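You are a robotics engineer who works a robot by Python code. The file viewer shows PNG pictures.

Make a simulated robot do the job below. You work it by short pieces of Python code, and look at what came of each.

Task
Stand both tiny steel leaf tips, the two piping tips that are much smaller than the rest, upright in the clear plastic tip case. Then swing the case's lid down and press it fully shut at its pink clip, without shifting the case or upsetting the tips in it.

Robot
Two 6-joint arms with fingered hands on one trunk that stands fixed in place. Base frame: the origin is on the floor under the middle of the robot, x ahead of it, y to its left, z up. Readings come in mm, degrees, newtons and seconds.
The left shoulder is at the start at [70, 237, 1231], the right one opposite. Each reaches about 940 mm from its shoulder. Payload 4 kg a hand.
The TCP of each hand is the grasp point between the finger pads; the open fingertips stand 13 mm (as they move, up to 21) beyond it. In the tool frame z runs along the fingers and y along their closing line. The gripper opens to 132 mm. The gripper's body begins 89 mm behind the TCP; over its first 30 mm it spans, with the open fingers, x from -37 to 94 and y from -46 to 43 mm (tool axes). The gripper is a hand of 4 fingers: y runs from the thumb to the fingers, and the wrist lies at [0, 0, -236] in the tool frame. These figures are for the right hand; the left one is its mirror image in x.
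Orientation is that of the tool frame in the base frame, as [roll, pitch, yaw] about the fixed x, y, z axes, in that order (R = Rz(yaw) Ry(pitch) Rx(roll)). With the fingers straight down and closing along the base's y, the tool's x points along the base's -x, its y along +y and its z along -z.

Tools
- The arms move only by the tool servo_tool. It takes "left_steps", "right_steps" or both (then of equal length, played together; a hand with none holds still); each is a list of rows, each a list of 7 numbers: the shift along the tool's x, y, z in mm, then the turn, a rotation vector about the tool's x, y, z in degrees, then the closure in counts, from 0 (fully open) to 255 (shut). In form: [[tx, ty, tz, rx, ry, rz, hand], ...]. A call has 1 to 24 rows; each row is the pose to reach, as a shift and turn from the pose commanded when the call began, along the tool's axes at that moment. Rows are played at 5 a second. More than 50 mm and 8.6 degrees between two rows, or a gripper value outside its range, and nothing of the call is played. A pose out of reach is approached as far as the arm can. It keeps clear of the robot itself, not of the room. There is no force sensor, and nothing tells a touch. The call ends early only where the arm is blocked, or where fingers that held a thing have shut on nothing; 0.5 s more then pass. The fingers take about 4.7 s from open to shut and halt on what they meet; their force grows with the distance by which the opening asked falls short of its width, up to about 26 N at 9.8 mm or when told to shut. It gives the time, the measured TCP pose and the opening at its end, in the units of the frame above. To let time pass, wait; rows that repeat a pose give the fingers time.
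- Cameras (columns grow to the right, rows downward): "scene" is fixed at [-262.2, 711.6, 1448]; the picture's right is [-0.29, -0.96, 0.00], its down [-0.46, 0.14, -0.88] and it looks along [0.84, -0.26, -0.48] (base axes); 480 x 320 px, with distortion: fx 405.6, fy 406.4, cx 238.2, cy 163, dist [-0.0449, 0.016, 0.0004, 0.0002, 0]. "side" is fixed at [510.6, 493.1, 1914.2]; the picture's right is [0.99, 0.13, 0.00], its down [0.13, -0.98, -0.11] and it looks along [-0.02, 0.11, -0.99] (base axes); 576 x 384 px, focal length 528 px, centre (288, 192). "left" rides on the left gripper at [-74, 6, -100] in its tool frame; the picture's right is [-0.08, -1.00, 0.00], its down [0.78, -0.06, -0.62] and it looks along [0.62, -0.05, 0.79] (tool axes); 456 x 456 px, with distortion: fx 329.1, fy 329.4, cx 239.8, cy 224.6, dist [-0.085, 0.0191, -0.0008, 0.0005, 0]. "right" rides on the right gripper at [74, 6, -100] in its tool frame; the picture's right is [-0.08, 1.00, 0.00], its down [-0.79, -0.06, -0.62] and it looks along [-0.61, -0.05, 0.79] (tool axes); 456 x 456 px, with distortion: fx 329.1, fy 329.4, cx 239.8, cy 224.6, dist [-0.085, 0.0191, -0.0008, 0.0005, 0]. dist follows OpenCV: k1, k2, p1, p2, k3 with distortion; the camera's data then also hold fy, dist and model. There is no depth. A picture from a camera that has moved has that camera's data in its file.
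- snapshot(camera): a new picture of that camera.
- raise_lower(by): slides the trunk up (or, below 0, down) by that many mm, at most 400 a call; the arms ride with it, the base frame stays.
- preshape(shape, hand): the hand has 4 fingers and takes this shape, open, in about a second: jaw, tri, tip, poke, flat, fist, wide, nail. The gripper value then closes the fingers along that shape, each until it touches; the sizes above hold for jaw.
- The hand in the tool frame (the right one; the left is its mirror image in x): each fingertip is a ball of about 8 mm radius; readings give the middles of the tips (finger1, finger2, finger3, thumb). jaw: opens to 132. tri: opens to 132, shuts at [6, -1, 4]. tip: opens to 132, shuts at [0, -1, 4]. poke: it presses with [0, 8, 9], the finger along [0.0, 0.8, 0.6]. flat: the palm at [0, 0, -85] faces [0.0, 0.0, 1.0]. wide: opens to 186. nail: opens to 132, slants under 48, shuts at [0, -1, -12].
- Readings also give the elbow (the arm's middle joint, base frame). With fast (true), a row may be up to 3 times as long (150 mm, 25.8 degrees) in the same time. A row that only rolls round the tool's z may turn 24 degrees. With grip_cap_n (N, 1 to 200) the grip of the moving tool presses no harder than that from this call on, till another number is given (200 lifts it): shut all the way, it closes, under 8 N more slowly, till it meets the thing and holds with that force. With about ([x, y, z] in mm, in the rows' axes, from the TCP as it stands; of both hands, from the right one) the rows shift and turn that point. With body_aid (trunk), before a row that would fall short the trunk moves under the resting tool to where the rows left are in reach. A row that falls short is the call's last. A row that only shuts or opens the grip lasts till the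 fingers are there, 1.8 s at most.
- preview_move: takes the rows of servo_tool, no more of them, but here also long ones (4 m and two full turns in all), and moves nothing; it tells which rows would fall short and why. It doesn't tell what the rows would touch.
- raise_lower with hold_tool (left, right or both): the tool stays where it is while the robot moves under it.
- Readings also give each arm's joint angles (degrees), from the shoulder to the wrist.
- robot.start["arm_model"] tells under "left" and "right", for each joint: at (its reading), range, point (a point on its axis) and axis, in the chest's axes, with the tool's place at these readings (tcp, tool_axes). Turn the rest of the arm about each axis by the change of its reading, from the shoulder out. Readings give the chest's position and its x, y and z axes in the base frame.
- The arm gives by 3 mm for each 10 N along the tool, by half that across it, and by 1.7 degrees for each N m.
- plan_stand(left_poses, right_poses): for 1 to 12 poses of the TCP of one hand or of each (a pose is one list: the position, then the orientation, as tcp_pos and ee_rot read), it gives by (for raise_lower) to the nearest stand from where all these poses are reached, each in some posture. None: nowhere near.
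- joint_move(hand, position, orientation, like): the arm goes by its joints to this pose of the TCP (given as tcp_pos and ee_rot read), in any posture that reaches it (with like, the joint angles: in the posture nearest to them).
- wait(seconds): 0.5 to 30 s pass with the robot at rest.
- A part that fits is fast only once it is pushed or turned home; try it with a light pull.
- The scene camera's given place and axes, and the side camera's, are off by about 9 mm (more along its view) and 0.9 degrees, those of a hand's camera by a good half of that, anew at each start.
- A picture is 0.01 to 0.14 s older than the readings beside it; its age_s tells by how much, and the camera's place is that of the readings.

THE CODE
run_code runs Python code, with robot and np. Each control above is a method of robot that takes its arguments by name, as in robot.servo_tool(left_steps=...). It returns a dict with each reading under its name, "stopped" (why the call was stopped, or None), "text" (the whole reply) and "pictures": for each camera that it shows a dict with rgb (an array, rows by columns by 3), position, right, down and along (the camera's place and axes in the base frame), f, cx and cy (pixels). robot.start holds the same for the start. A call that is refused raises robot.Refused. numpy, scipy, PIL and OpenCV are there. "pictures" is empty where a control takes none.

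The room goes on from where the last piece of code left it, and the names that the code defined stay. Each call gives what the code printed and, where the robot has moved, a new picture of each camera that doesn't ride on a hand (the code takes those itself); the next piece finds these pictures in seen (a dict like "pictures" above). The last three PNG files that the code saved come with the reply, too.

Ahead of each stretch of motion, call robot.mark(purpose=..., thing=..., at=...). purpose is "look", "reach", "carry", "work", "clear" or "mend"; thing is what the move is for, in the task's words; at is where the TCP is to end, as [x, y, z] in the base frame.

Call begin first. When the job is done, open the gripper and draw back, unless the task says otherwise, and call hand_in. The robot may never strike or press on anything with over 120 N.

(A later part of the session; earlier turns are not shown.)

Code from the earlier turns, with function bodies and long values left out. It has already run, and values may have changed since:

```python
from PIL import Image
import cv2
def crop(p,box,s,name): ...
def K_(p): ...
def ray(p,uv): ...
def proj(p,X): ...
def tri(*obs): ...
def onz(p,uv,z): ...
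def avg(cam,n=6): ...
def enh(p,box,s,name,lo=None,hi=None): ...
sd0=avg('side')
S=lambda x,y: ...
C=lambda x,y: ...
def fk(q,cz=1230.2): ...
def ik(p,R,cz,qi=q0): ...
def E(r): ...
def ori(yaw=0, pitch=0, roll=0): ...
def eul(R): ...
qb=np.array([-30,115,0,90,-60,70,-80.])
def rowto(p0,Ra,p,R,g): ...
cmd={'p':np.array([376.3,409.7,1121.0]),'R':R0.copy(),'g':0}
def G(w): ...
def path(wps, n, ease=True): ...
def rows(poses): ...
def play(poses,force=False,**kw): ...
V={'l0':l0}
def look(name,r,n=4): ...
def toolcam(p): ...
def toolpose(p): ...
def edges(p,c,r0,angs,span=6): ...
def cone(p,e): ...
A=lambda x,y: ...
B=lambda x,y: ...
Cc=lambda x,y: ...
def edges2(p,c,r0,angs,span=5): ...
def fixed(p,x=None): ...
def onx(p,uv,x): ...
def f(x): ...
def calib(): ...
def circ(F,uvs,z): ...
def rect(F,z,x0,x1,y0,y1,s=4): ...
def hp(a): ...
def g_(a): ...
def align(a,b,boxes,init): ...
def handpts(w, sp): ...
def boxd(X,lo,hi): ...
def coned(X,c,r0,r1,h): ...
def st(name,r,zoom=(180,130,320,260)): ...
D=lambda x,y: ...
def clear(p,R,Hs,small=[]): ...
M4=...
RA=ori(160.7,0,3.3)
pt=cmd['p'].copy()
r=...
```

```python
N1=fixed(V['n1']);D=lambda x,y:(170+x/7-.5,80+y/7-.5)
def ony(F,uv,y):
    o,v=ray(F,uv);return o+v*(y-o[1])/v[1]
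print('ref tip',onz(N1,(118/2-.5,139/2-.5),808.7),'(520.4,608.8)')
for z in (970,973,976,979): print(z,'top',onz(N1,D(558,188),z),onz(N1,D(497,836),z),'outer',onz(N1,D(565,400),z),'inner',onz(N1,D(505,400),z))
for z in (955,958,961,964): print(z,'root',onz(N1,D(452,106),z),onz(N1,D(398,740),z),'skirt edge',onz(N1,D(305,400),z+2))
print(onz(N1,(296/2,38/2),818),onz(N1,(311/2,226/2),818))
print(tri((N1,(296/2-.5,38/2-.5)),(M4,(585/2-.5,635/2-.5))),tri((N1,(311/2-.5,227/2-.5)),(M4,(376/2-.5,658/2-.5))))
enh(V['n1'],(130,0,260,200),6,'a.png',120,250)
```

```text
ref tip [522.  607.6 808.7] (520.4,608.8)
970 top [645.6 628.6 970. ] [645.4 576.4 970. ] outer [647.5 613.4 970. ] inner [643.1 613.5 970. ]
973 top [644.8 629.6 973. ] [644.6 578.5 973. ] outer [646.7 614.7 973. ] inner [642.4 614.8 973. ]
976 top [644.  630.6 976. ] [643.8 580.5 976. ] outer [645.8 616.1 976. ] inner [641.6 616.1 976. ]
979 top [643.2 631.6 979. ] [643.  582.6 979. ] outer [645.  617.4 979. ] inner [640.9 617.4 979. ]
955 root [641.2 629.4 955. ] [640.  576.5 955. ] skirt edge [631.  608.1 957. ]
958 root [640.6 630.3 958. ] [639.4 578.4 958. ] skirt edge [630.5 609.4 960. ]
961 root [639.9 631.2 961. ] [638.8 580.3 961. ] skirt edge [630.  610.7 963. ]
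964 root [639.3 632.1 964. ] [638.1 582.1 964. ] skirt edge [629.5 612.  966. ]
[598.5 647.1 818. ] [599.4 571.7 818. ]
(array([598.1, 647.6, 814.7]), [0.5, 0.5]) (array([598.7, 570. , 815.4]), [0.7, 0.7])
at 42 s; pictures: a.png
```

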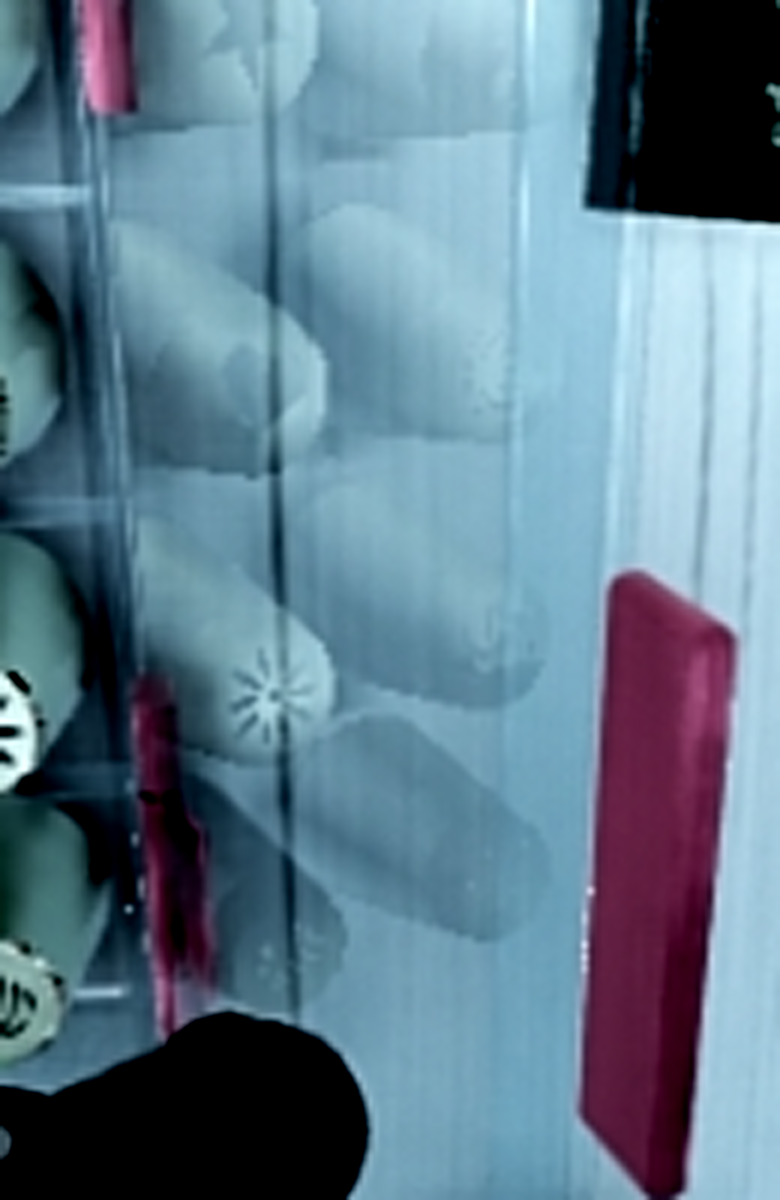

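```python
HG=np.array([597.5,608.4,815.])
def L(th,u,n):
    t=np.radians(th);return HG+u*np.array([-np.cos(t),0,np.sin(t)])+n*np.array([np.sin(t),0,np.cos(t)])
TH=lambda w:np.array([0,-(w/2+10),4.]);FI=lambda w:np.array([0,w/2+7.7,5.])
def bythumb(th,u,n,rho,w):
    R=ori(90,0,-rho);return (L(th,u,n)-R@TH(w),R,G(w+1))
robot.mark(purpose='reach',thing="the case's lid at its pink clip",at=[float(v) for v in bythumb(105.5,154,17,12,36)[0].round()])
r=play(path([(bythumb(105.5,175,18,12,42)),bythumb(105.5,154,17,12,36)],5))
if r:
    p=st('n2',r,None)
```

```text
stopped: None | t 43.6 cmd [626.8 608.4 956.9] [-168.    0.  -90.] meas [626.9, 607.6, 958.2] [-167.9, 0.0, -90.2] w 38.2 
  tips [[-22.9, 101.6, -10.7], [-0.1, 25.8, 4.9], [22.7, 102.5, -10.6], [0.1, -27.9, 2.6]] 
  q [-39.3, 139.4, 0.0, 57.3, -26.3, 66.3, -22.7] chest [0.1, -0.1, 1046.1]
cam tool [627.7 605.7 958. ] [-168.   -0.  -90.] fk [626.9 607.5 958.8]
at 44 s; pictures: scene, side, a.png
```

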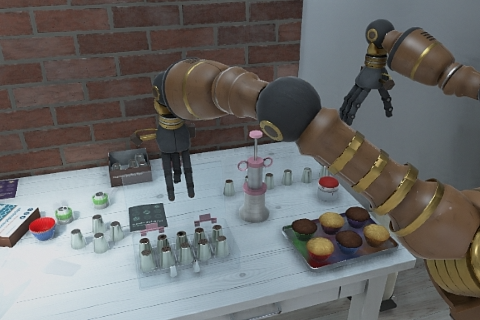

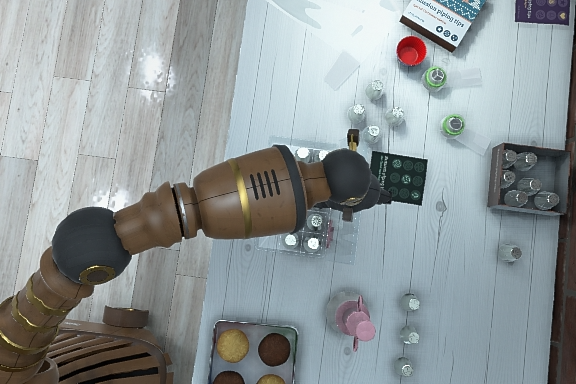

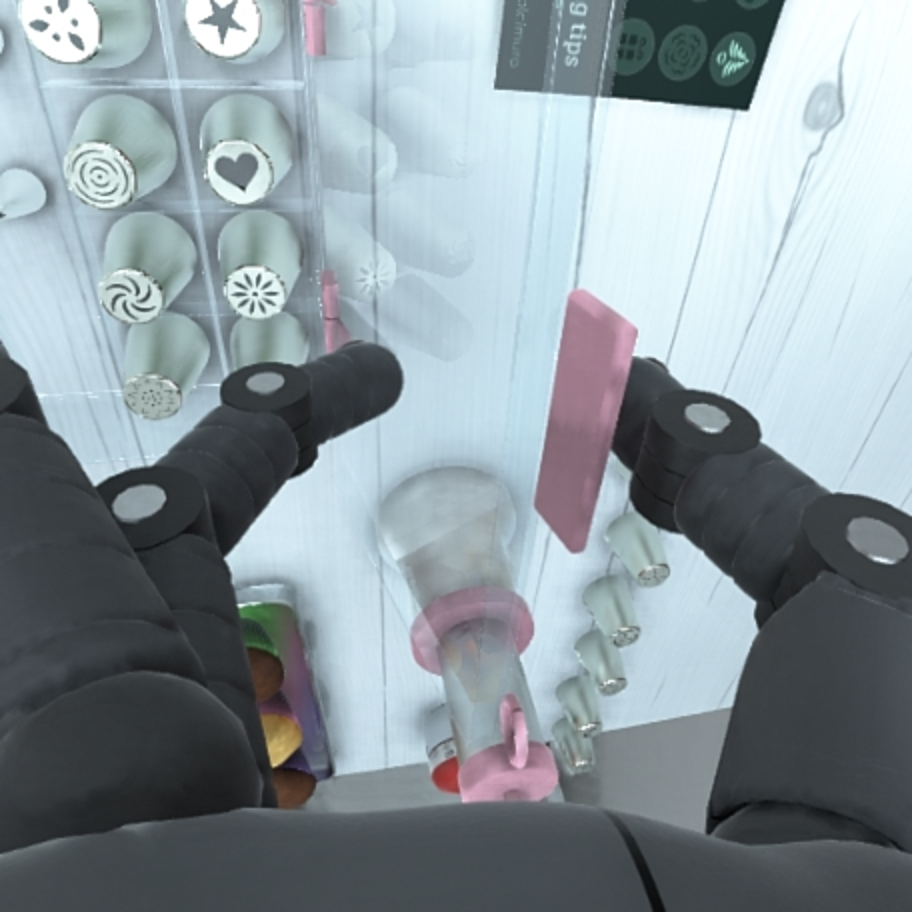

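```python
N2=fixed(V['n2']);h=lambda x,y:(x/2-.5,y/2-.5)
def pol(X): d=np.array(X)-HG;return round(float(np.hypot(d[0],d[2])),1),round(float(np.degrees(np.arctan2(d[2],-d[0]))),1)
for n_,a,b in [('top near',D(558,188),h(627,328)),('top far',D(497,836),h(575,550)),('root near',D(452,106),h(579,289)),('root far',D(398,740),h(535,505))]:
    X,e=tri((N1,a),(N2,b));print(n_,X,e,pol(X))
for z in (961,963,965): print(z,onz(N2,h(530,250),z),onz(N1,D(305,400),z),pol(onz(N2,h(530,250),z)))
enh(V['n2'],(130,120,340,380),4,'a.png',100,250)
```

```text
top near [644.8 629.7 973. ] [0.1, 0.1] (164.9, 106.7)
top far [643.6 580.4 976. ] [0.3, 0.3] (167.5, 106.0)
root near [639.7 631.7 962.2] [0.1, 0.1] (153.2, 106.0)
root far [638.3 581.3 962.8] [0.1, 0.1] (153.3, 105.4)
961 [630.4 638.4 961. ] [630.3 609.8 961. ] (149.7, 102.7)
963 [629.7 639.2 963. ] [630.  610.7 963. ] (151.5, 102.3)
965 [629.1 640.  965. ] [629.7 611.6 965. ] (153.3, 101.9)
at 44 s; pictures: a.png
```

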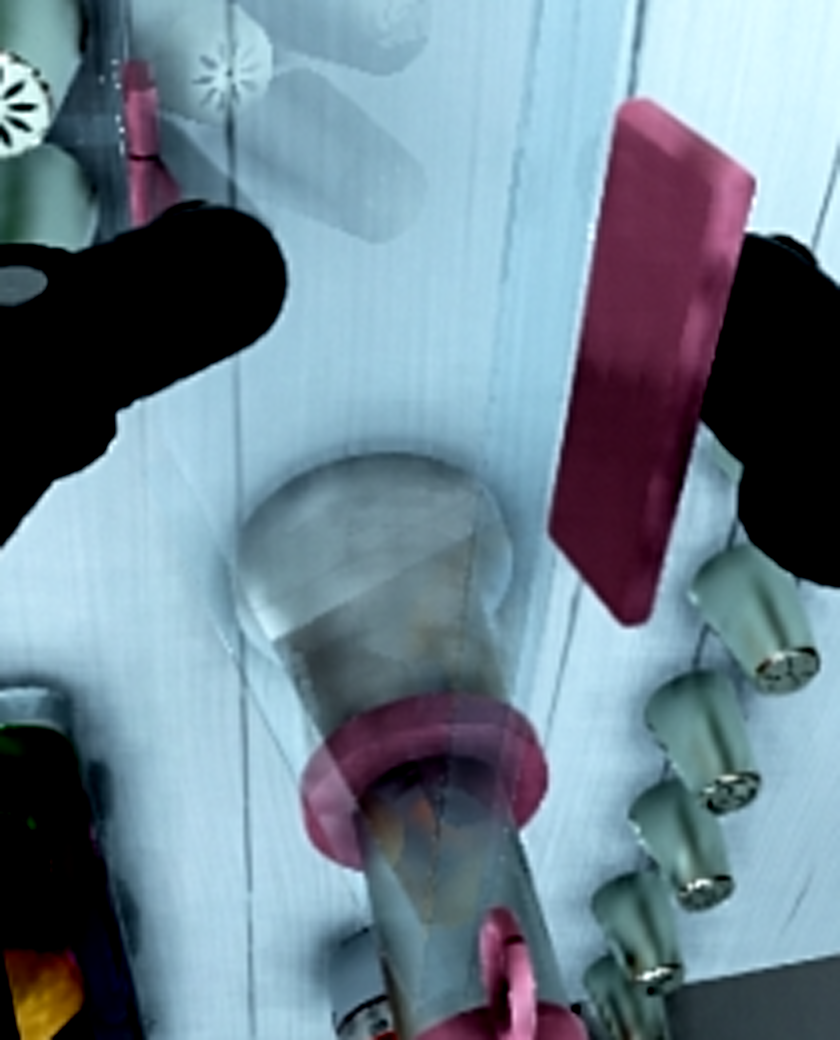

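```python
ths=[104.5,102,98.5,94,89,83.5,78,72.5,67.5,64,62]
ps=[bythumb(t,np.interp(t,[62,80,105],[147,153,154]),np.interp(t,[102,104.5],[12,14]),12,np.interp(t,[94,105.5],[21,36])) for t in ths]
robot.mark(purpose='work',thing="the case's lid",at=[float(v) for v in ps[-1][0].round()])
r=play(ps)
if r:
    p=st('n3',r,None)
    s=avg('scene',3);enh(s,(105,120,275,300),6,'c.png',20,235)
```

```text
stopped: None | t 46.1 cmd [518.2 608.4 950.1] [-168.    0.  -90.] meas [518.0, 606.7, 950.3] [-167.9, 0.1, -90.2] w 23.2 
  tips [[-23.2, 100.8, -11.2], [0.1, 19.1, 5.2], [23.1, 100.9, -10.7], [-0.2, -21.5, 3.6]] 
  q [-10.4, 119.1, 0.0, 84.2, -59.0, 70.3, -5.5] chest [-0.0, 0.1, 1046.1]
cam tool [519.8 607.2 952.2] [-167.9    0.   -90. ] fk [519.  607.7 952. ]
at 46 s; pictures: scene, side, a.png, c.png
```

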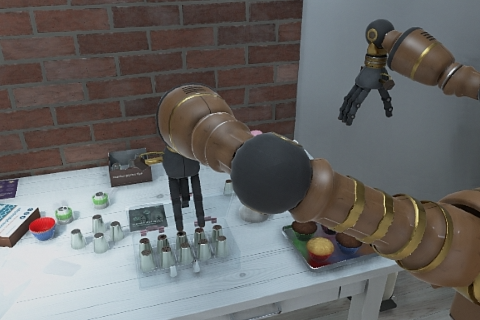

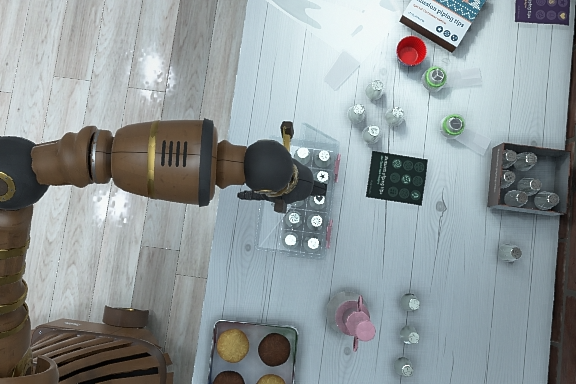

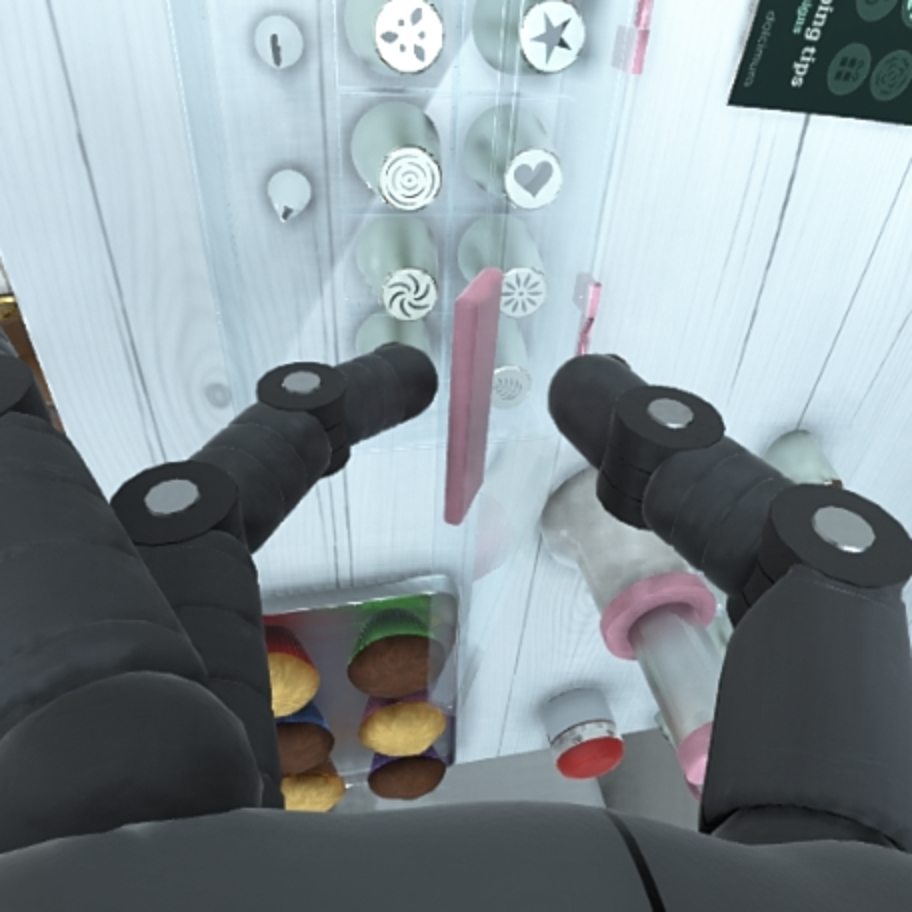

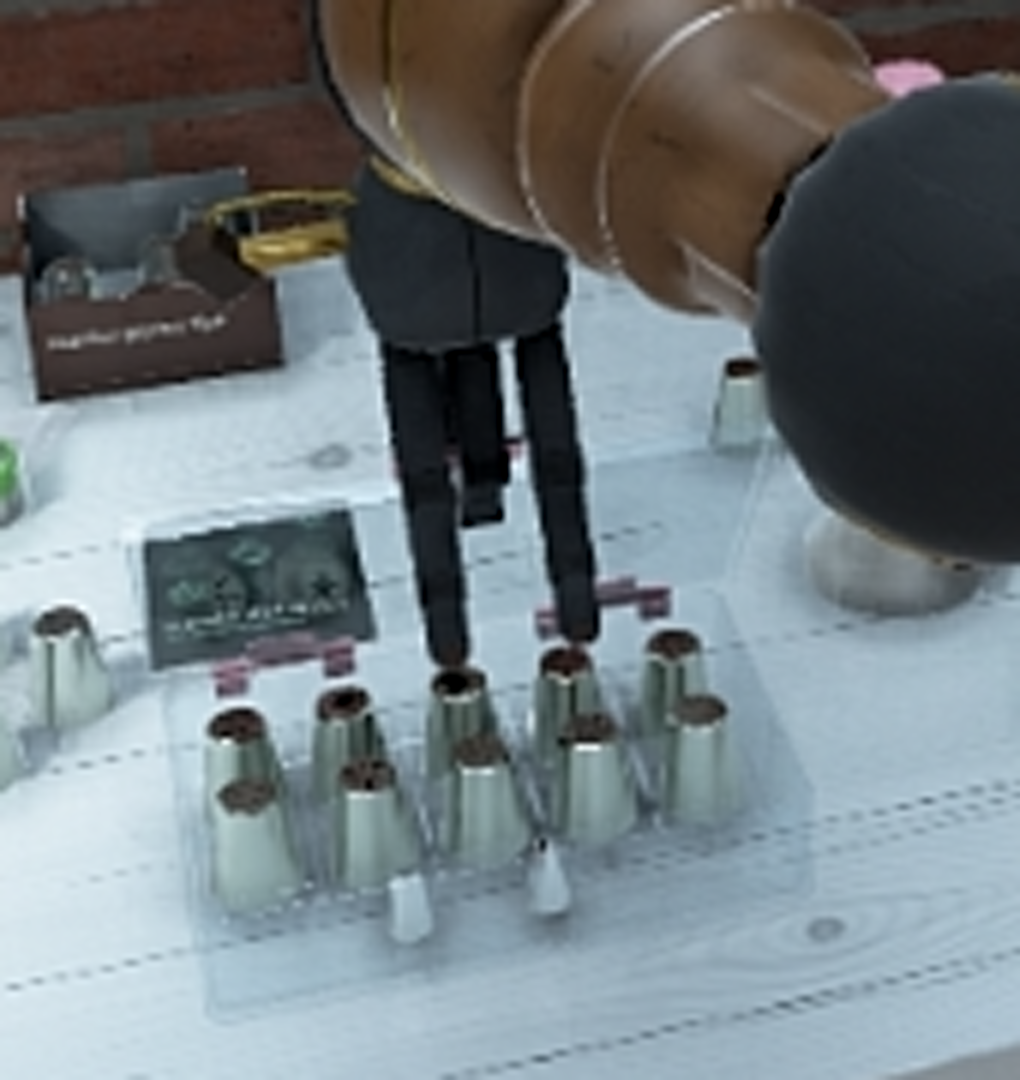

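```python
for n_,uv,w in [('l0',h(88,392),132),('l1',h(245,385),45),('n3',h(301,382),23),('l5',h(346,383),4.5)]:
    d=onx(V[n_],uv,-9.5);print(w,d,(d-FI(w))[1:])
def dipoff(w): 
    a=np.radians(np.interp(w,[4.5,23,45,132],[47,43,38,8]));return np.array([0,23*np.sin(a),-23*np.cos(a)])
def segd(P_,a,b):
    t=np.clip(((P_-a)@(b-a))/((b-a)@(b-a)),0,1);return np.linalg.norm(P_-a-np.outer(t,b-a),axis=1).min()
def lidpts(th): return np.array([L(th,u,n) for u,n in [(u,-2.3) for u in np.arange(154,168,1.5)]+[(167.5,2.3)]+[(154,n) for n in np.arange(-10,0,2)]])
def rest(p,R,w):
    f=p+R@FI(w);d=f+R@dipoff(w);t=p+R@TH(w)
    th=pol(f)[1]+14
    while th>0 and segd(lidpts(th),f,d)>7.9: th-=.1
    n=(t-HG)@np.array([np.sin(np.radians(th)),0,np.cos(np.radians(th))])
    wall=np.hypot(max(444.3-f[0],0),max(f[2]-815,0))-7.9
    return round(th,1),round(n-9.3-1.5,1),round(wall,1)
def byfinger(a,u,rho,w):
    R=ori(90,0,-rho);return (L(a,u,0)-R@FI(w),R,G(w-1))
print('now',rest(np.array([519.3,608.4,951.5]),cmd['R'],23),pol(cmd['p']+cmd['R']@FI(23)))
plan=[(51.5,159.5,12,25),(48.5,159.5,12,28),(44.5,160,11,32),(40,160,9.5,36),(35.5,160,8,40),(31,160.5,6.5,45),(26.5,160.5,5.5,50),(22,161,4.5,55),(17.5,161.5,4,60),(13.5,162,3.5,65),(10,163,3.5,70),(7.5,164,3.5,74),(5.5,166,3.5,78),(4.5,169,3.5,80),(4,173,3,80),(4,178,2,80),(4,182,1,80)]
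for pl in plan:
    p_,R_,g=byfinger(*pl);print(pl,p_,rest(p_,R_,pl[3]),ik(p_,R_,1046,qb)[0][:2])
```

```text
132 [ -9.5  69.5 -18.1] [ -4.2 -23.1]
45 [ -9.5  44.1 -13.2] [ 13.9 -18.2]
23 [ -9.5  34.8 -11.3] [ 15.6 -16.3]
4.5 [ -9.5  27.  -10.7] [ 17.  -15.7]
now (58.9, np.float64(11.8), np.float64(119.7)) (159.2, 52.4)
(51.5, 159.5, 12, 25) [516.9 608.4 948.9] (57.3, np.float64(13.4), np.float64(116.9)) [-10.1 118.5]
(48.5, 159.5, 12, 28) [512.  608.4 943.9] (54.3, np.float64(15.3), np.float64(111.6)) [ -8.5 116.5]
(44.5, 160, 11, 32) [505.7 608.4 936.6] (50.2, np.float64(17.3), np.float64(104.2)) [ -7.9 115.2]
(40, 160, 9.5, 36) [499.5 608.4 927. ] (45.7, np.float64(18.0), np.float64(94.9)) [ -8.1 114.3]
(35.5, 160, 8, 40) [494.  608.4 916.7] (41.2, np.float64(17.6), np.float64(85.0)) [ -8.7 113.6]
(31, 160.5, 6.5, 45) [489.4 608.4 906.1] (36.5, np.float64(17.3), np.float64(74.8)) [ -9.7 113.2]
(26.5, 160.5, 5.5, 50) [485.9 608.4 894.7] (32.0, np.float64(15.8), np.float64(63.7)) [-10.5 112.5]
(22, 161, 4.5, 55) [482.9 608.4 883.1] (27.2, np.float64(13.7), np.float64(52.4)) [-11.7 112.1]
(17.5, 161.5, 4, 60) [480.7 608.4 871.2] (22.9, np.float64(10.0), np.float64(40.7)) [-12.5 111.2]
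(13.5, 162, 3.5, 65) [479.8 608.4 860.3] (19.4, np.float64(5.6), np.float64(30.2)) [-13.9 111.1]
(10, 163, 3.5, 70) [479.3 608.4 850.9] (16.1, np.float64(2.2), np.float64(21.3)) [-14.6 110.4]
(7.5, 164, 3.5, 74) [479.2 608.4 844.1] (13.7, np.float64(-0.4), np.float64(15.5)) [-15.2 110.1]
(5.5, 166, 3.5, 78) [478.6 608.4 838.8] (11.3, np.float64(-2.2), np.float64(12.0)) [-15.5 109.6]
(4.5, 169, 3.5, 80) [476.3 608.4 836.2] (9.1, np.float64(-2.1), np.float64(12.3)) [-14.7 108.5]
(4, 173, 3, 80) [472.3 608.4 834.6] (6.8, np.float64(-1.6), np.float64(14.9)) [-13.9 107.5]
(4, 178, 2, 80) [467.4 608.4 834.1] (-0.1, np.float64(6.2), np.float64(19.4)) [-13.5 107.1]
(4, 182, 1, 80) [463.5 608.4 833.5] (-0.1, np.float64(4.7), np.float64(23.2)) [-13.7 107.2]
at 46 s; pictures: none, as the robot has not moved
```

```python
aa=[51.5,49.5,46.8,43.7,40.4,37,33.5,30,26.5,23,19.7,16.6,13.8,11.5,9.8,8.8]
plan=[(a,np.interp(a,[8.8,30,52],[162,160.3,159.5]),np.interp(a,[8.8,20,52],[5.5,6,12]),23+4.3*(i+1)) for i,a in enumerate(aa)]
ps=[byfinger(*pl) for pl in plan]
for pl,(p_,R_,g) in list(zip(plan,ps))[-6:]: print(np.array(pl),p_,rest(p_,R_,pl[3]),ik(p_,R_,1046,qb)[0][:2])
robot.mark(purpose='work',thing="the case's lid",at=[float(v) for v in ps[-1][0].round()])
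r=play(ps,grip_cap_n=200)
if r:
    p=st('n4',r,None)
    s=avg('scene',3);enh(s,(105,170,275,320),7,'c.png',20,235)
```

```text
[ 19.7 161.1   6.   70.3] [487.9 608.4 878.8] (25.1, np.float64(20.3), np.float64(46.4)) [-11.6 111.3]
[ 16.6 161.4   5.8  74.6] [487.1 608.4 870.7] (22.4, np.float64(17.5), np.float64(38.2)) [-12.1 110.7]
[ 13.8 161.6   5.7  78.9] [487.  608.4 863.2] (20.0, np.float64(14.6), np.float64(30.8)) [-12.8 110.4]
[ 11.5 161.8   5.6  83.2] [487.5 608.4 857.1] (18.1, np.float64(12.1), np.float64(24.8)) [-13.8 110.5]
[  9.8 161.9   5.5  87.5] [488.7 608.4 852.5] (16.8, np.float64(10.4), np.float64(20.4)) [-14.9 110.9]
[  8.8 162.    5.5  91.8] [490.3 608.4 849.9] (16.2, np.float64(9.8), np.float64(17.8)) [-15.9 111.5]
stopped: None | t 49.8 cmd [490.3 608.4 849.9] [-174.5    0.   -90. ] meas [492.5, 606.9, 849.8] [-174.3, 0.1, -90.1] w 92.9 
  tips [[-23.2, 100.8, -11.2], [0.4, 56.8, 4.5], [23.1, 100.9, -10.7], [0.0, -53.8, 3.3]] 
  q [-15.8, 111.5, 0.0, 88.5, -67.9, 69.0, -1.6] chest [-0.2, -0.1, 1046.1]
cam tool [492.1 606.  850.6] [-174.4   -0.1  -90. ] fk [491.3 607.7 850.7]
at 50 s; pictures: scene, side, a.png, c.png
```

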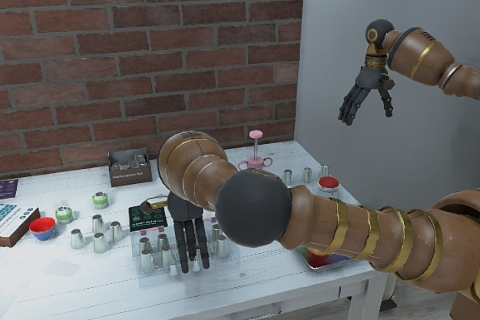

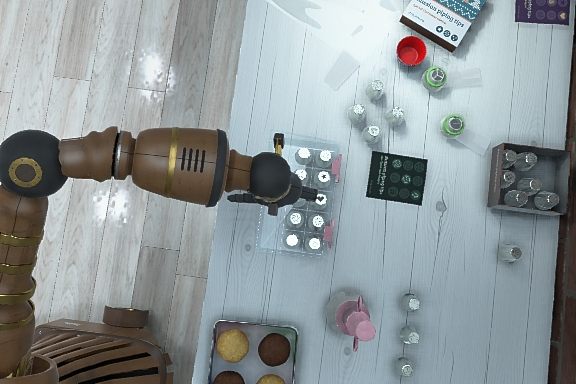

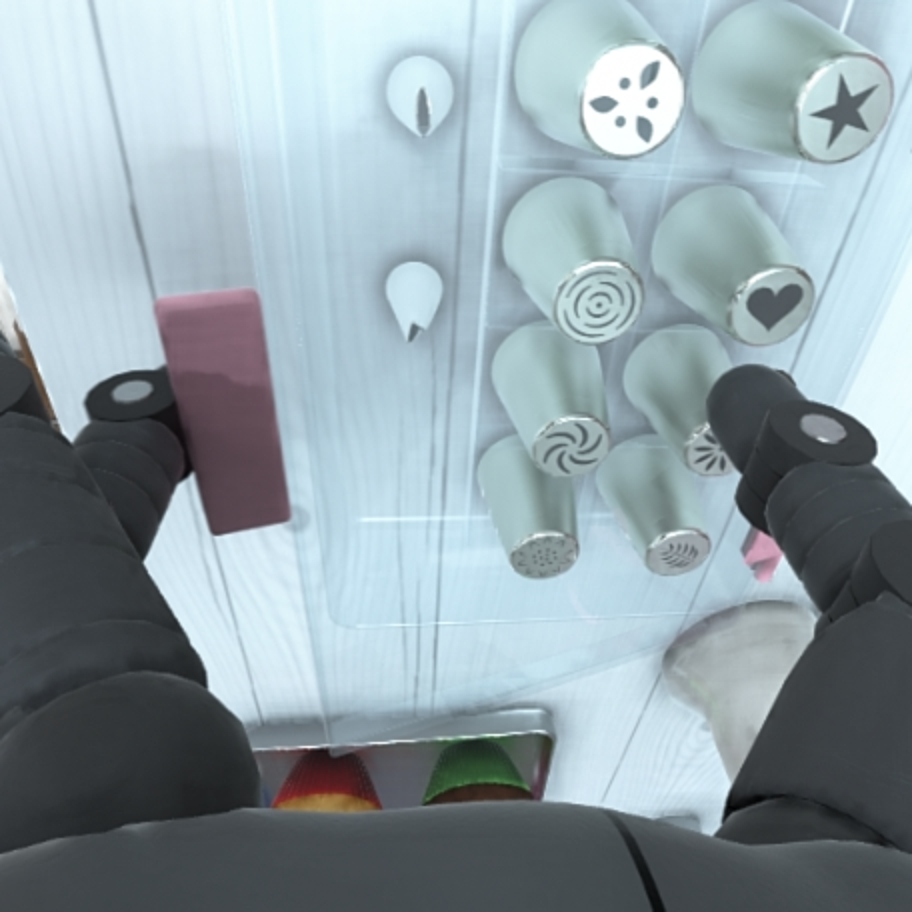

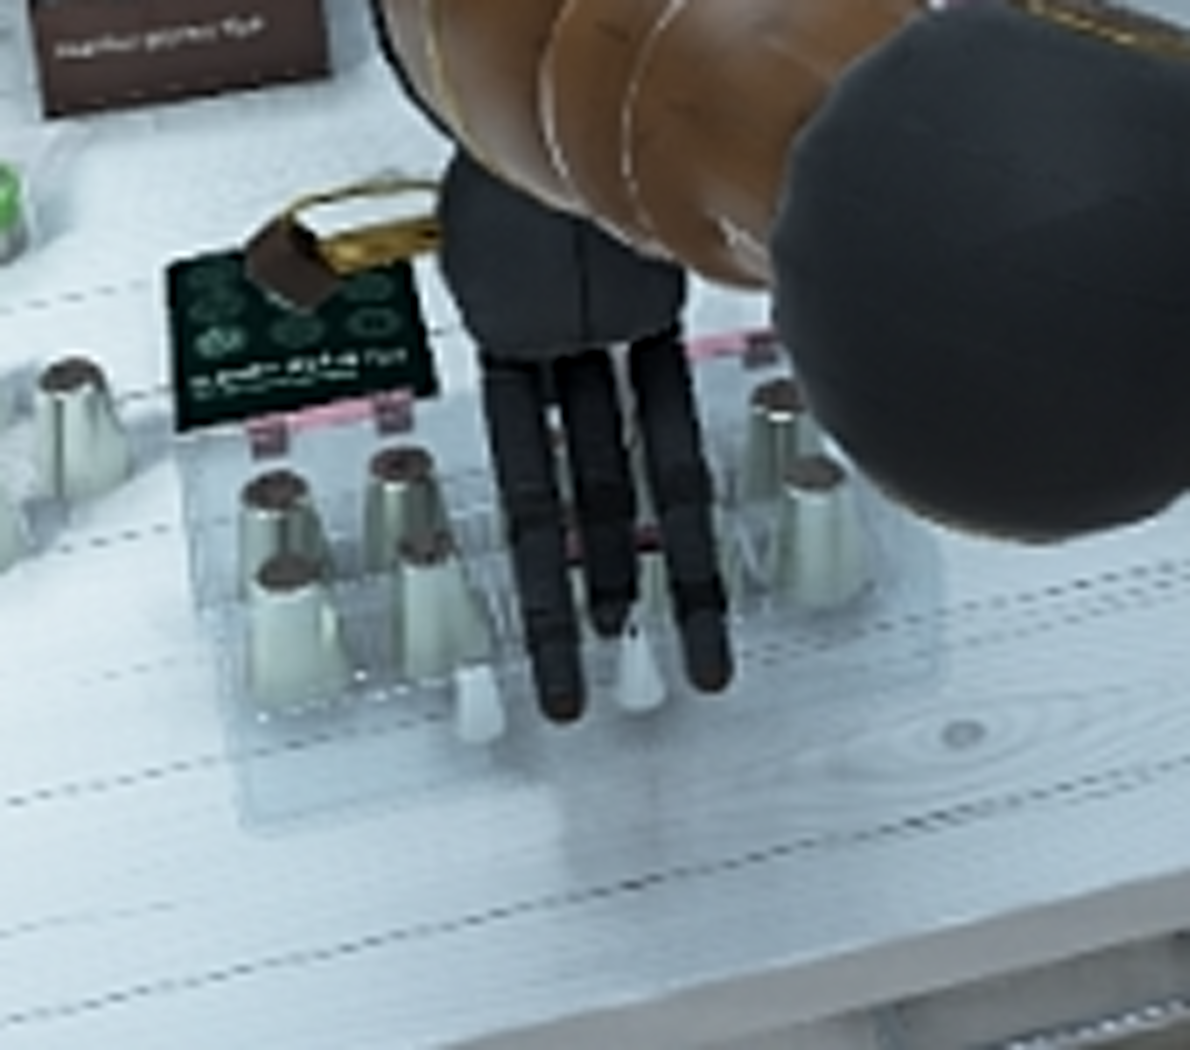

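```python
N3,N4=fixed(V['n3']),fixed(V['n4'])
print('spiral tip',onz(N1,h(118,139),808.7),onz(N2,h(100,176),808.7),onz(N3,h(410,179),808.7),onz(N4,h(598,304),808.7))
print('heart',onz(N1,h(232,138),808.7),onz(N3,h(533,179),808.7),onz(N4,h(773,305),808.7))
print('swirl',onz(N1,h(141,245),808.7),onz(N3,h(409,294),808.7),onz(N4,h(572,446),808.7))
print('groove',onz(N4,h(463,200),760),onz(N4,h(140,240),760),onz(N3,h(128,215),760))
print('B',onz(N3,h(289,191),762),onz(N4,h(414,290),762),'A',onz(N3,h(279,41),762),onz(N4,h(420,91),762))
for uv,y in [(h(157,303),632),(h(258,293),632),(h(212,533),581),(h(291,520),581)]:
    X=ony(N4,uv,y);print(X,pol(X))
d4=avg('side',4)
a=sd0['fl'][125:275,250:350];b=d4['fl'][125:275,250:350]
Image.fromarray(cv2.resize(np.hstack([a,b]).astype(np.uint8),None,fx=6,fy=6,interpolation=cv2.INTER_CUBIC)).save('a.png')
print(cv2.phaseCorrelate(sd0['fl'][210:255,280:340].mean(2),d4['fl'][210:255,280:340].mean(2)))
print('DIP',onx(V['n4'],h(133,391),-9.5))
```

```text
spiral tip [522.  607.6 808.7] [520.6 607.8 808.7] [521.1 609.5 808.7] [523.5 608.1 808.7]
heart [568.3 607.8 808.7] [568.3 610.2 808.7] [571.3 609.7 808.7]
swirl [521.8 561.6 808.7] [521.4 563.6 808.7] [524.2 562.4 808.7]
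groove [492.3 617.4 760. ] [395.8 602.5 760. ] [407.4 581.2 760. ]
B [475.3 591.  762. ] [478.2 588.8 762. ] A [476.1 648.  762. ] [478.7 646.9 762. ]
[436.2 632.  861.9] (168.0, 16.2)
[450.9 632.  857.9] (152.8, 16.3)
[435.7 581.  861. ] (168.2, 15.9)
[451.  581.  857.4] (152.5, 16.1)
((1.438507269539663, 0.6269825928423387), 0.7472778719116366)
DIP [ -9.5  62.2 -17. ]
at 50 s; pictures: a.png
```

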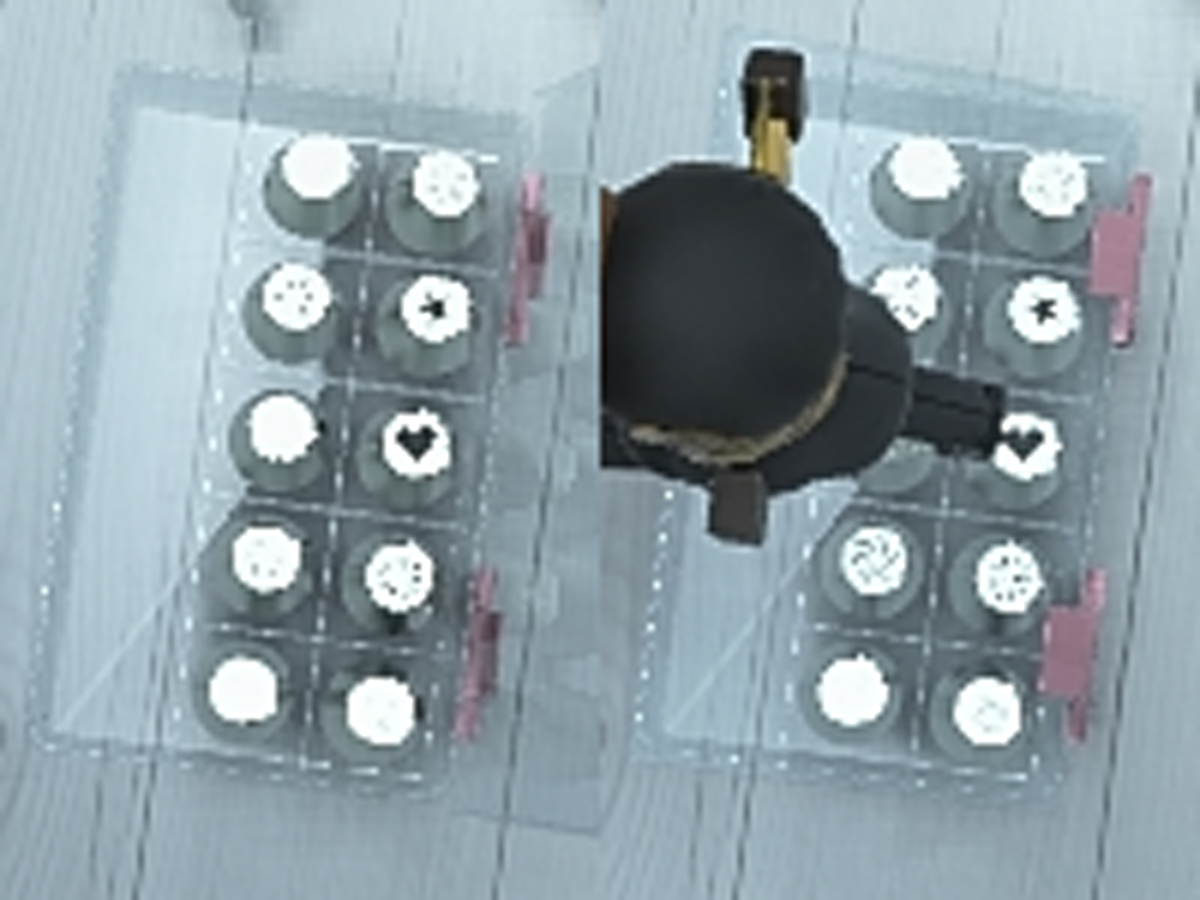

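```python
ft=np.array([0,56.,4.5]);f0=cmd['p']+cmd['R']@ft;print(f0)
def fp(dx,dz,rho,g=None):
    R=ori(90,0,-rho);return (f0+[dx,0,dz]-R@ft,R,cmd['g'] if g is None else g)
ps=[fp(*a) for a in [(-2,0,5.5),(-4,-1.5,5.3),(-6,-3.8,5.1),(-8,-6.3,4.8),(-10,-8.8,4.5),(-12,-11,4.2),(-14,-12.6,3.9),(-16,-13.4,3.7),(-18,-13.4,3.5)]]
robot.mark(purpose='work',thing="the case's lid",at=[float(v) for v in ps[-1][0].round()])
r=play(ps)
if r:
    p=st('n5',r,(50,120,190,280))
    s=avg('scene',3);enh(s,(105,170,275,320),7,'c.png',20,235)
    d5=avg('side',4);print(cv2.phaseCorrelate(sd0['fl'][210:255,280:340].mean(2),d5['fl'][210:255,280:340].mean(2)))
```

```text
[435.  608.4 840.1]
stopped: None | t 52.4 cmd [472.6 608.4 834.6] [-176.5    0.   -90. ] meas [472.6, 608.4, 834.7] [-176.4, 0.1, -90.1] w 90.1 
  tips [[-23.2, 100.8, -11.2], [0.7, 53.3, 5.3], [23.1, 100.9, -10.7], [0.4, -55.0, 3.4]] 
  q [-12.6, 106.3, 0.0, 90.5, -73.8, 73.5, 0.4] chest [-0.1, 0.3, 1046.1]
cam tool [473.4 607.  834.8] [-176.3   -0.   -90.1] fk [473.3 608.  835.3]
((1.8526708308724906, 0.9121292312569302), 0.851426667085076)
at 52 s; pictures: scene, side, a.png, b.png, c.png
```

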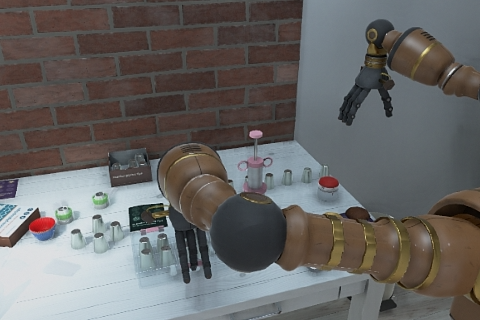

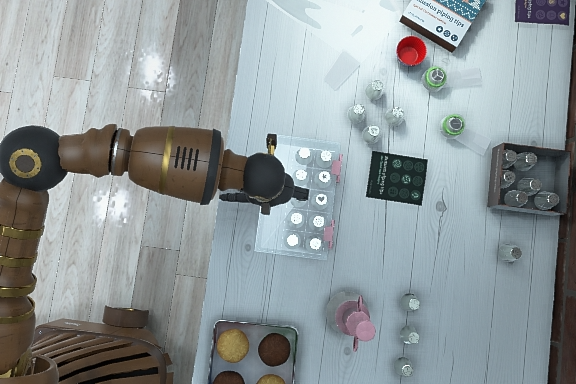

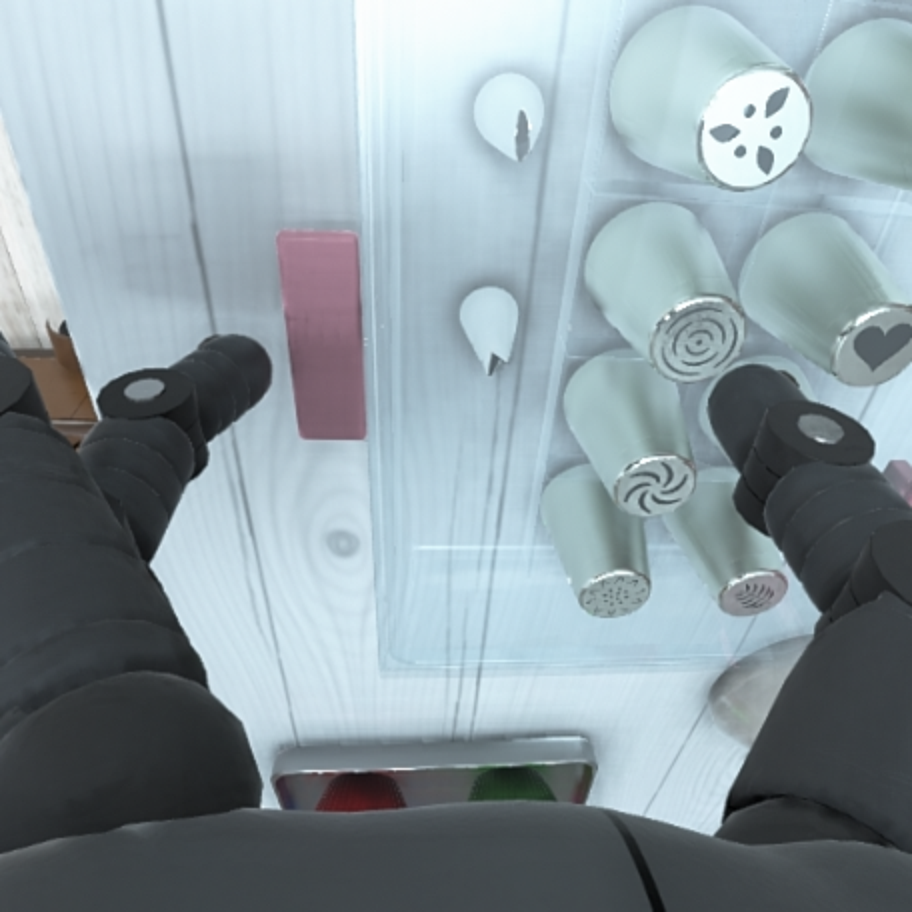

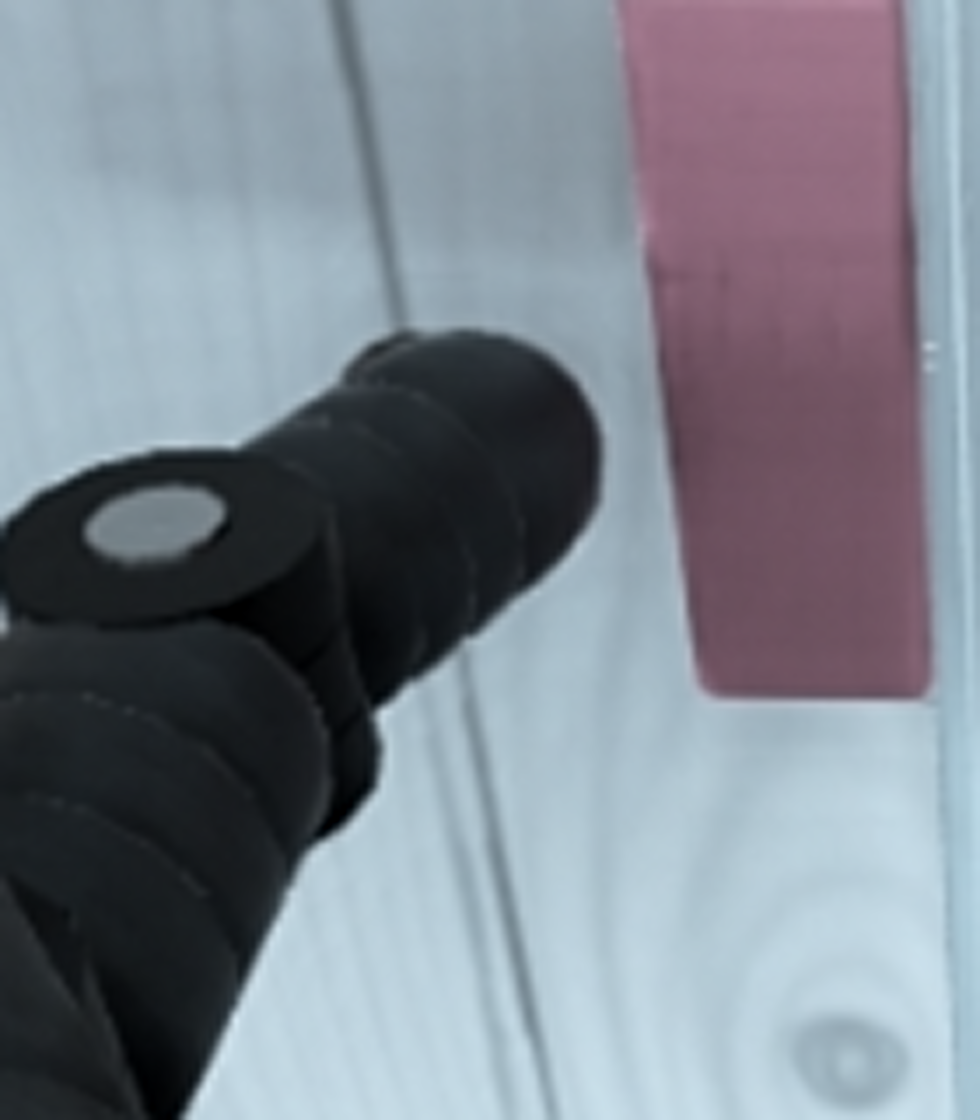

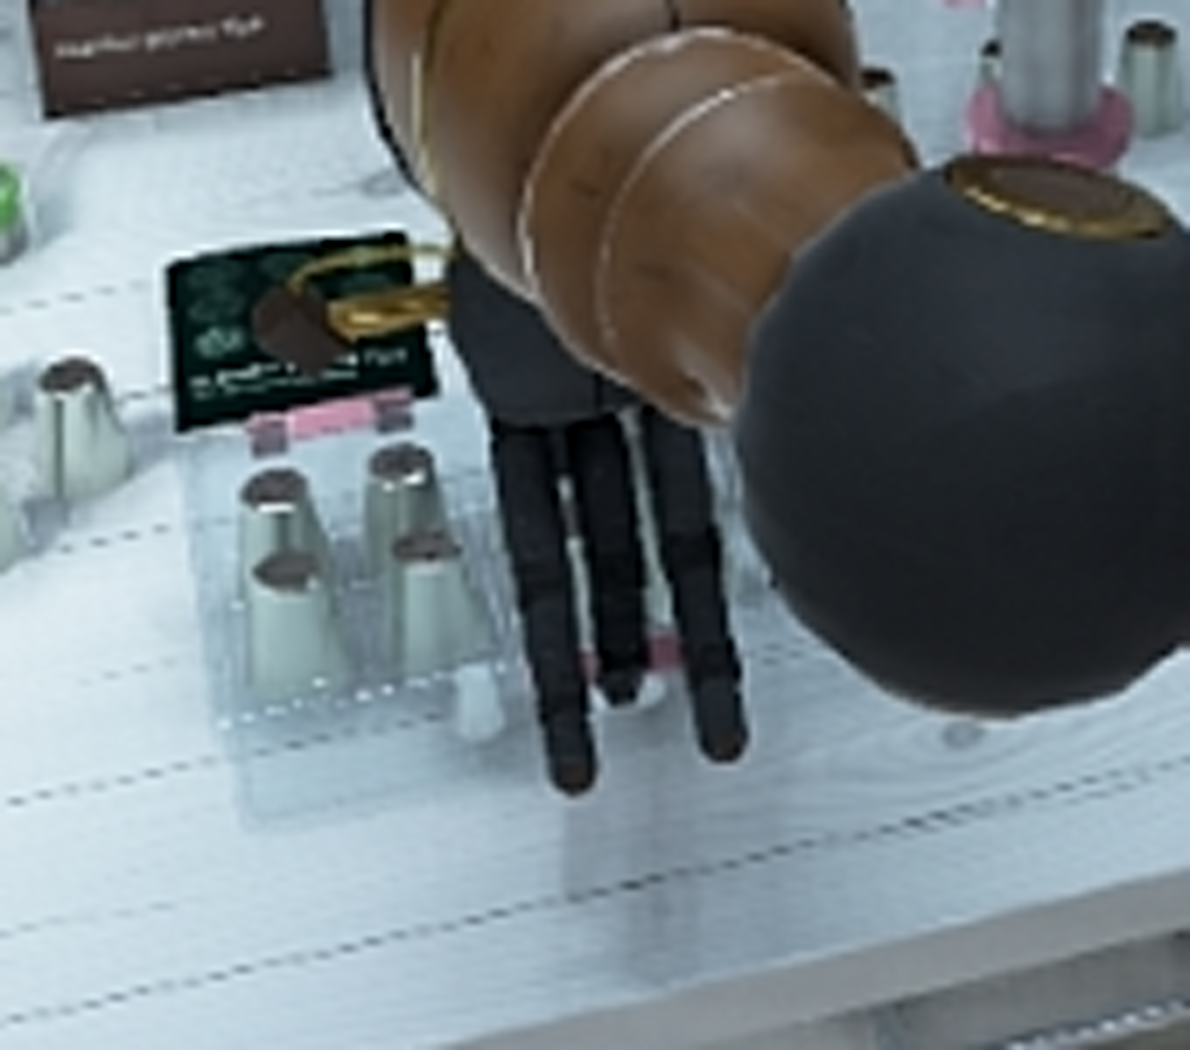

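```python
N5=fixed(V['n5'])
print('spiral',onz(N5,h(699,342),808.7),'swirl',onz(N5,h(655,487),808.7),'groove',onz(N5,h(535,235),760))
for z in (815,818,821,824,827):
    a,b,c,d=[onz(N5,h(*uv),z) for uv in [(278,237),(358,237),(300,438),(366,439)]]
    print(z,a,b,c,d,'len',round((a[1]+b[1]-c[1]-d[1])/2,1),'mid',round((a[1]+b[1]+c[1]+d[1])/4,1))
print('lid end edge',[onz(N5,h(420,677),z) for z in (815,820,825)],'wall',[onz(N5,h(420,663),z) for z in (812,814)])
enh(V['n5'],(170,280,400,370),5,'a.png',150,255)
enh(V['n5'],(120,0,230,140),7,'b.png',120,255)
```

```text
spiral [524.8 608.5 808.7] swirl [525.1 562.5 808.7] groove [490.8 614.6 760. ]
815 [430.4 631.6 815. ] [446.  632.2 815. ] [430.4 582.1 815. ] [446.2 582.2 815. ] len 49.7 mid 607.0
818 [431.1 632.7 818. ] [446.3 633.3 818. ] [431.1 584.4 818. ] [446.5 584.5 818. ] len 48.5 mid 608.7
821 [431.7 633.8 821. ] [446.6 634.4 821. ] [431.7 586.7 821. ] [446.8 586.8 821. ] len 47.4 mid 610.4
824 [432.4 635.  824. ] [446.9 635.5 824. ] [432.4 589.  824. ] [447.  589.1 824. ] len 46.2 mid 612.2
827 [433.1 636.1 827. ] [447.2 636.6 827. ] [433.  591.3 827. ] [447.3 591.4 827. ] len 45.0 mid 613.9
lid end edge [array([460.8, 480.1, 815. ]), array([460.7, 487.9, 820. ]), array([460.6, 495.7, 825. ])] wall [array([460.8, 483.9, 812. ]), array([460.7, 486.9, 814. ])]
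at 52 s; pictures: a.png, b.png
```

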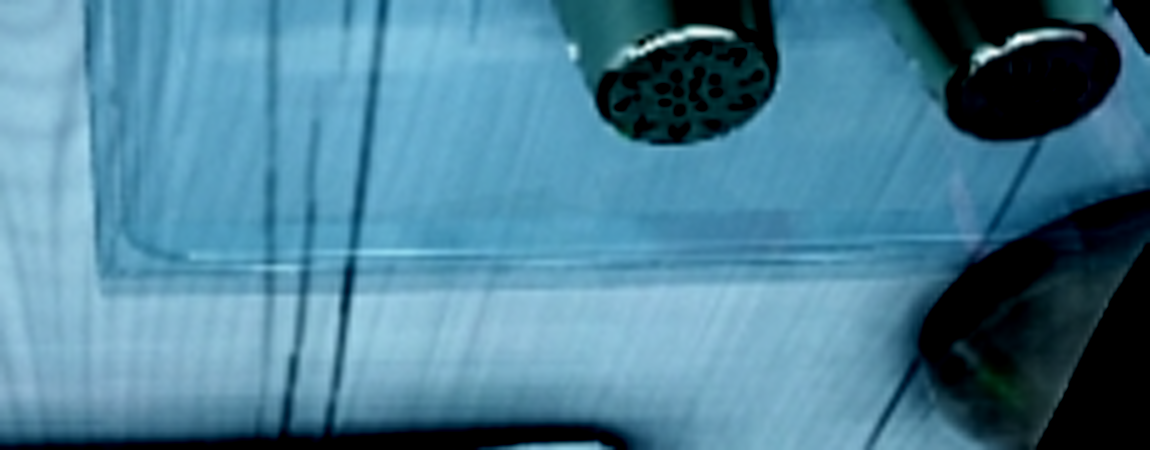

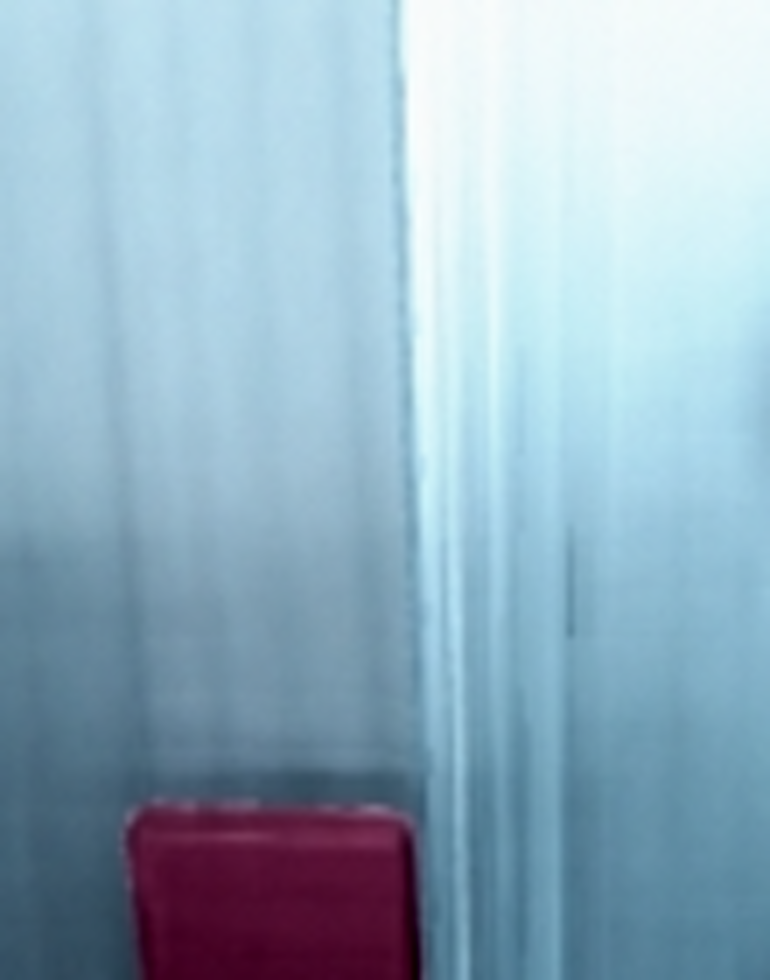

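```python
ft=np.array([0,53.3,5.3]);f0=cmd['p']+cmd['R']@ft;print(f0)
ps=[fp(*a) for a in [(1,5,4),(8,8.5,5.5),(17,8.5,7),(22.5,5,8),(23.2,1,8),(23.2,-2.5,8),(23.2,-5.5,8),(23.2,-8,8)]]
robot.mark(purpose='work',thing="the lid's pink clip",at=[float(v) for v in ps[-1][0].round()])
r=play(ps)
if r:
    p=st('n6',r,None);N6=fixed(p)
    enh(p,(130,280,400,390),4,'b.png',150,255)
    s=avg('scene',3);enh(s,(105,170,275,320),7,'c.png',20,235)
    d6=avg('side',4);print(cv2.phaseCorrelate(sd0['fl'][210:255,280:340].mean(2),d6['fl'][210:255,280:340].mean(2)))
```

```text
[419.7 608.4 826. ]
stopped: None | t 54.3 cmd [495.  608.4 830.7] [-172.    0.  -90.] meas [493.9, 607.0, 837.7] [-172.6, 0.0, -90.3] w 87.0 
  tips [[-23.2, 100.8, -11.2], [-0.7, 52.1, 3.9], [23.1, 100.9, -10.7], [0.4, -55.0, 3.4]] 
  q [-15.0, 108.8, 0.0, 89.6, -71.0, 67.7, -0.7] chest [-0.4, -0.9, 1046.6]
cam tool [493.5 606.7 838.1] [-172.6    0.   -90.2] fk [493.2 608.  838.3]
((1.9000563583305805, 0.8580581182936591), 0.8391413566463155)
at 54 s; pictures: scene, side, a.png, b.png, c.png
```

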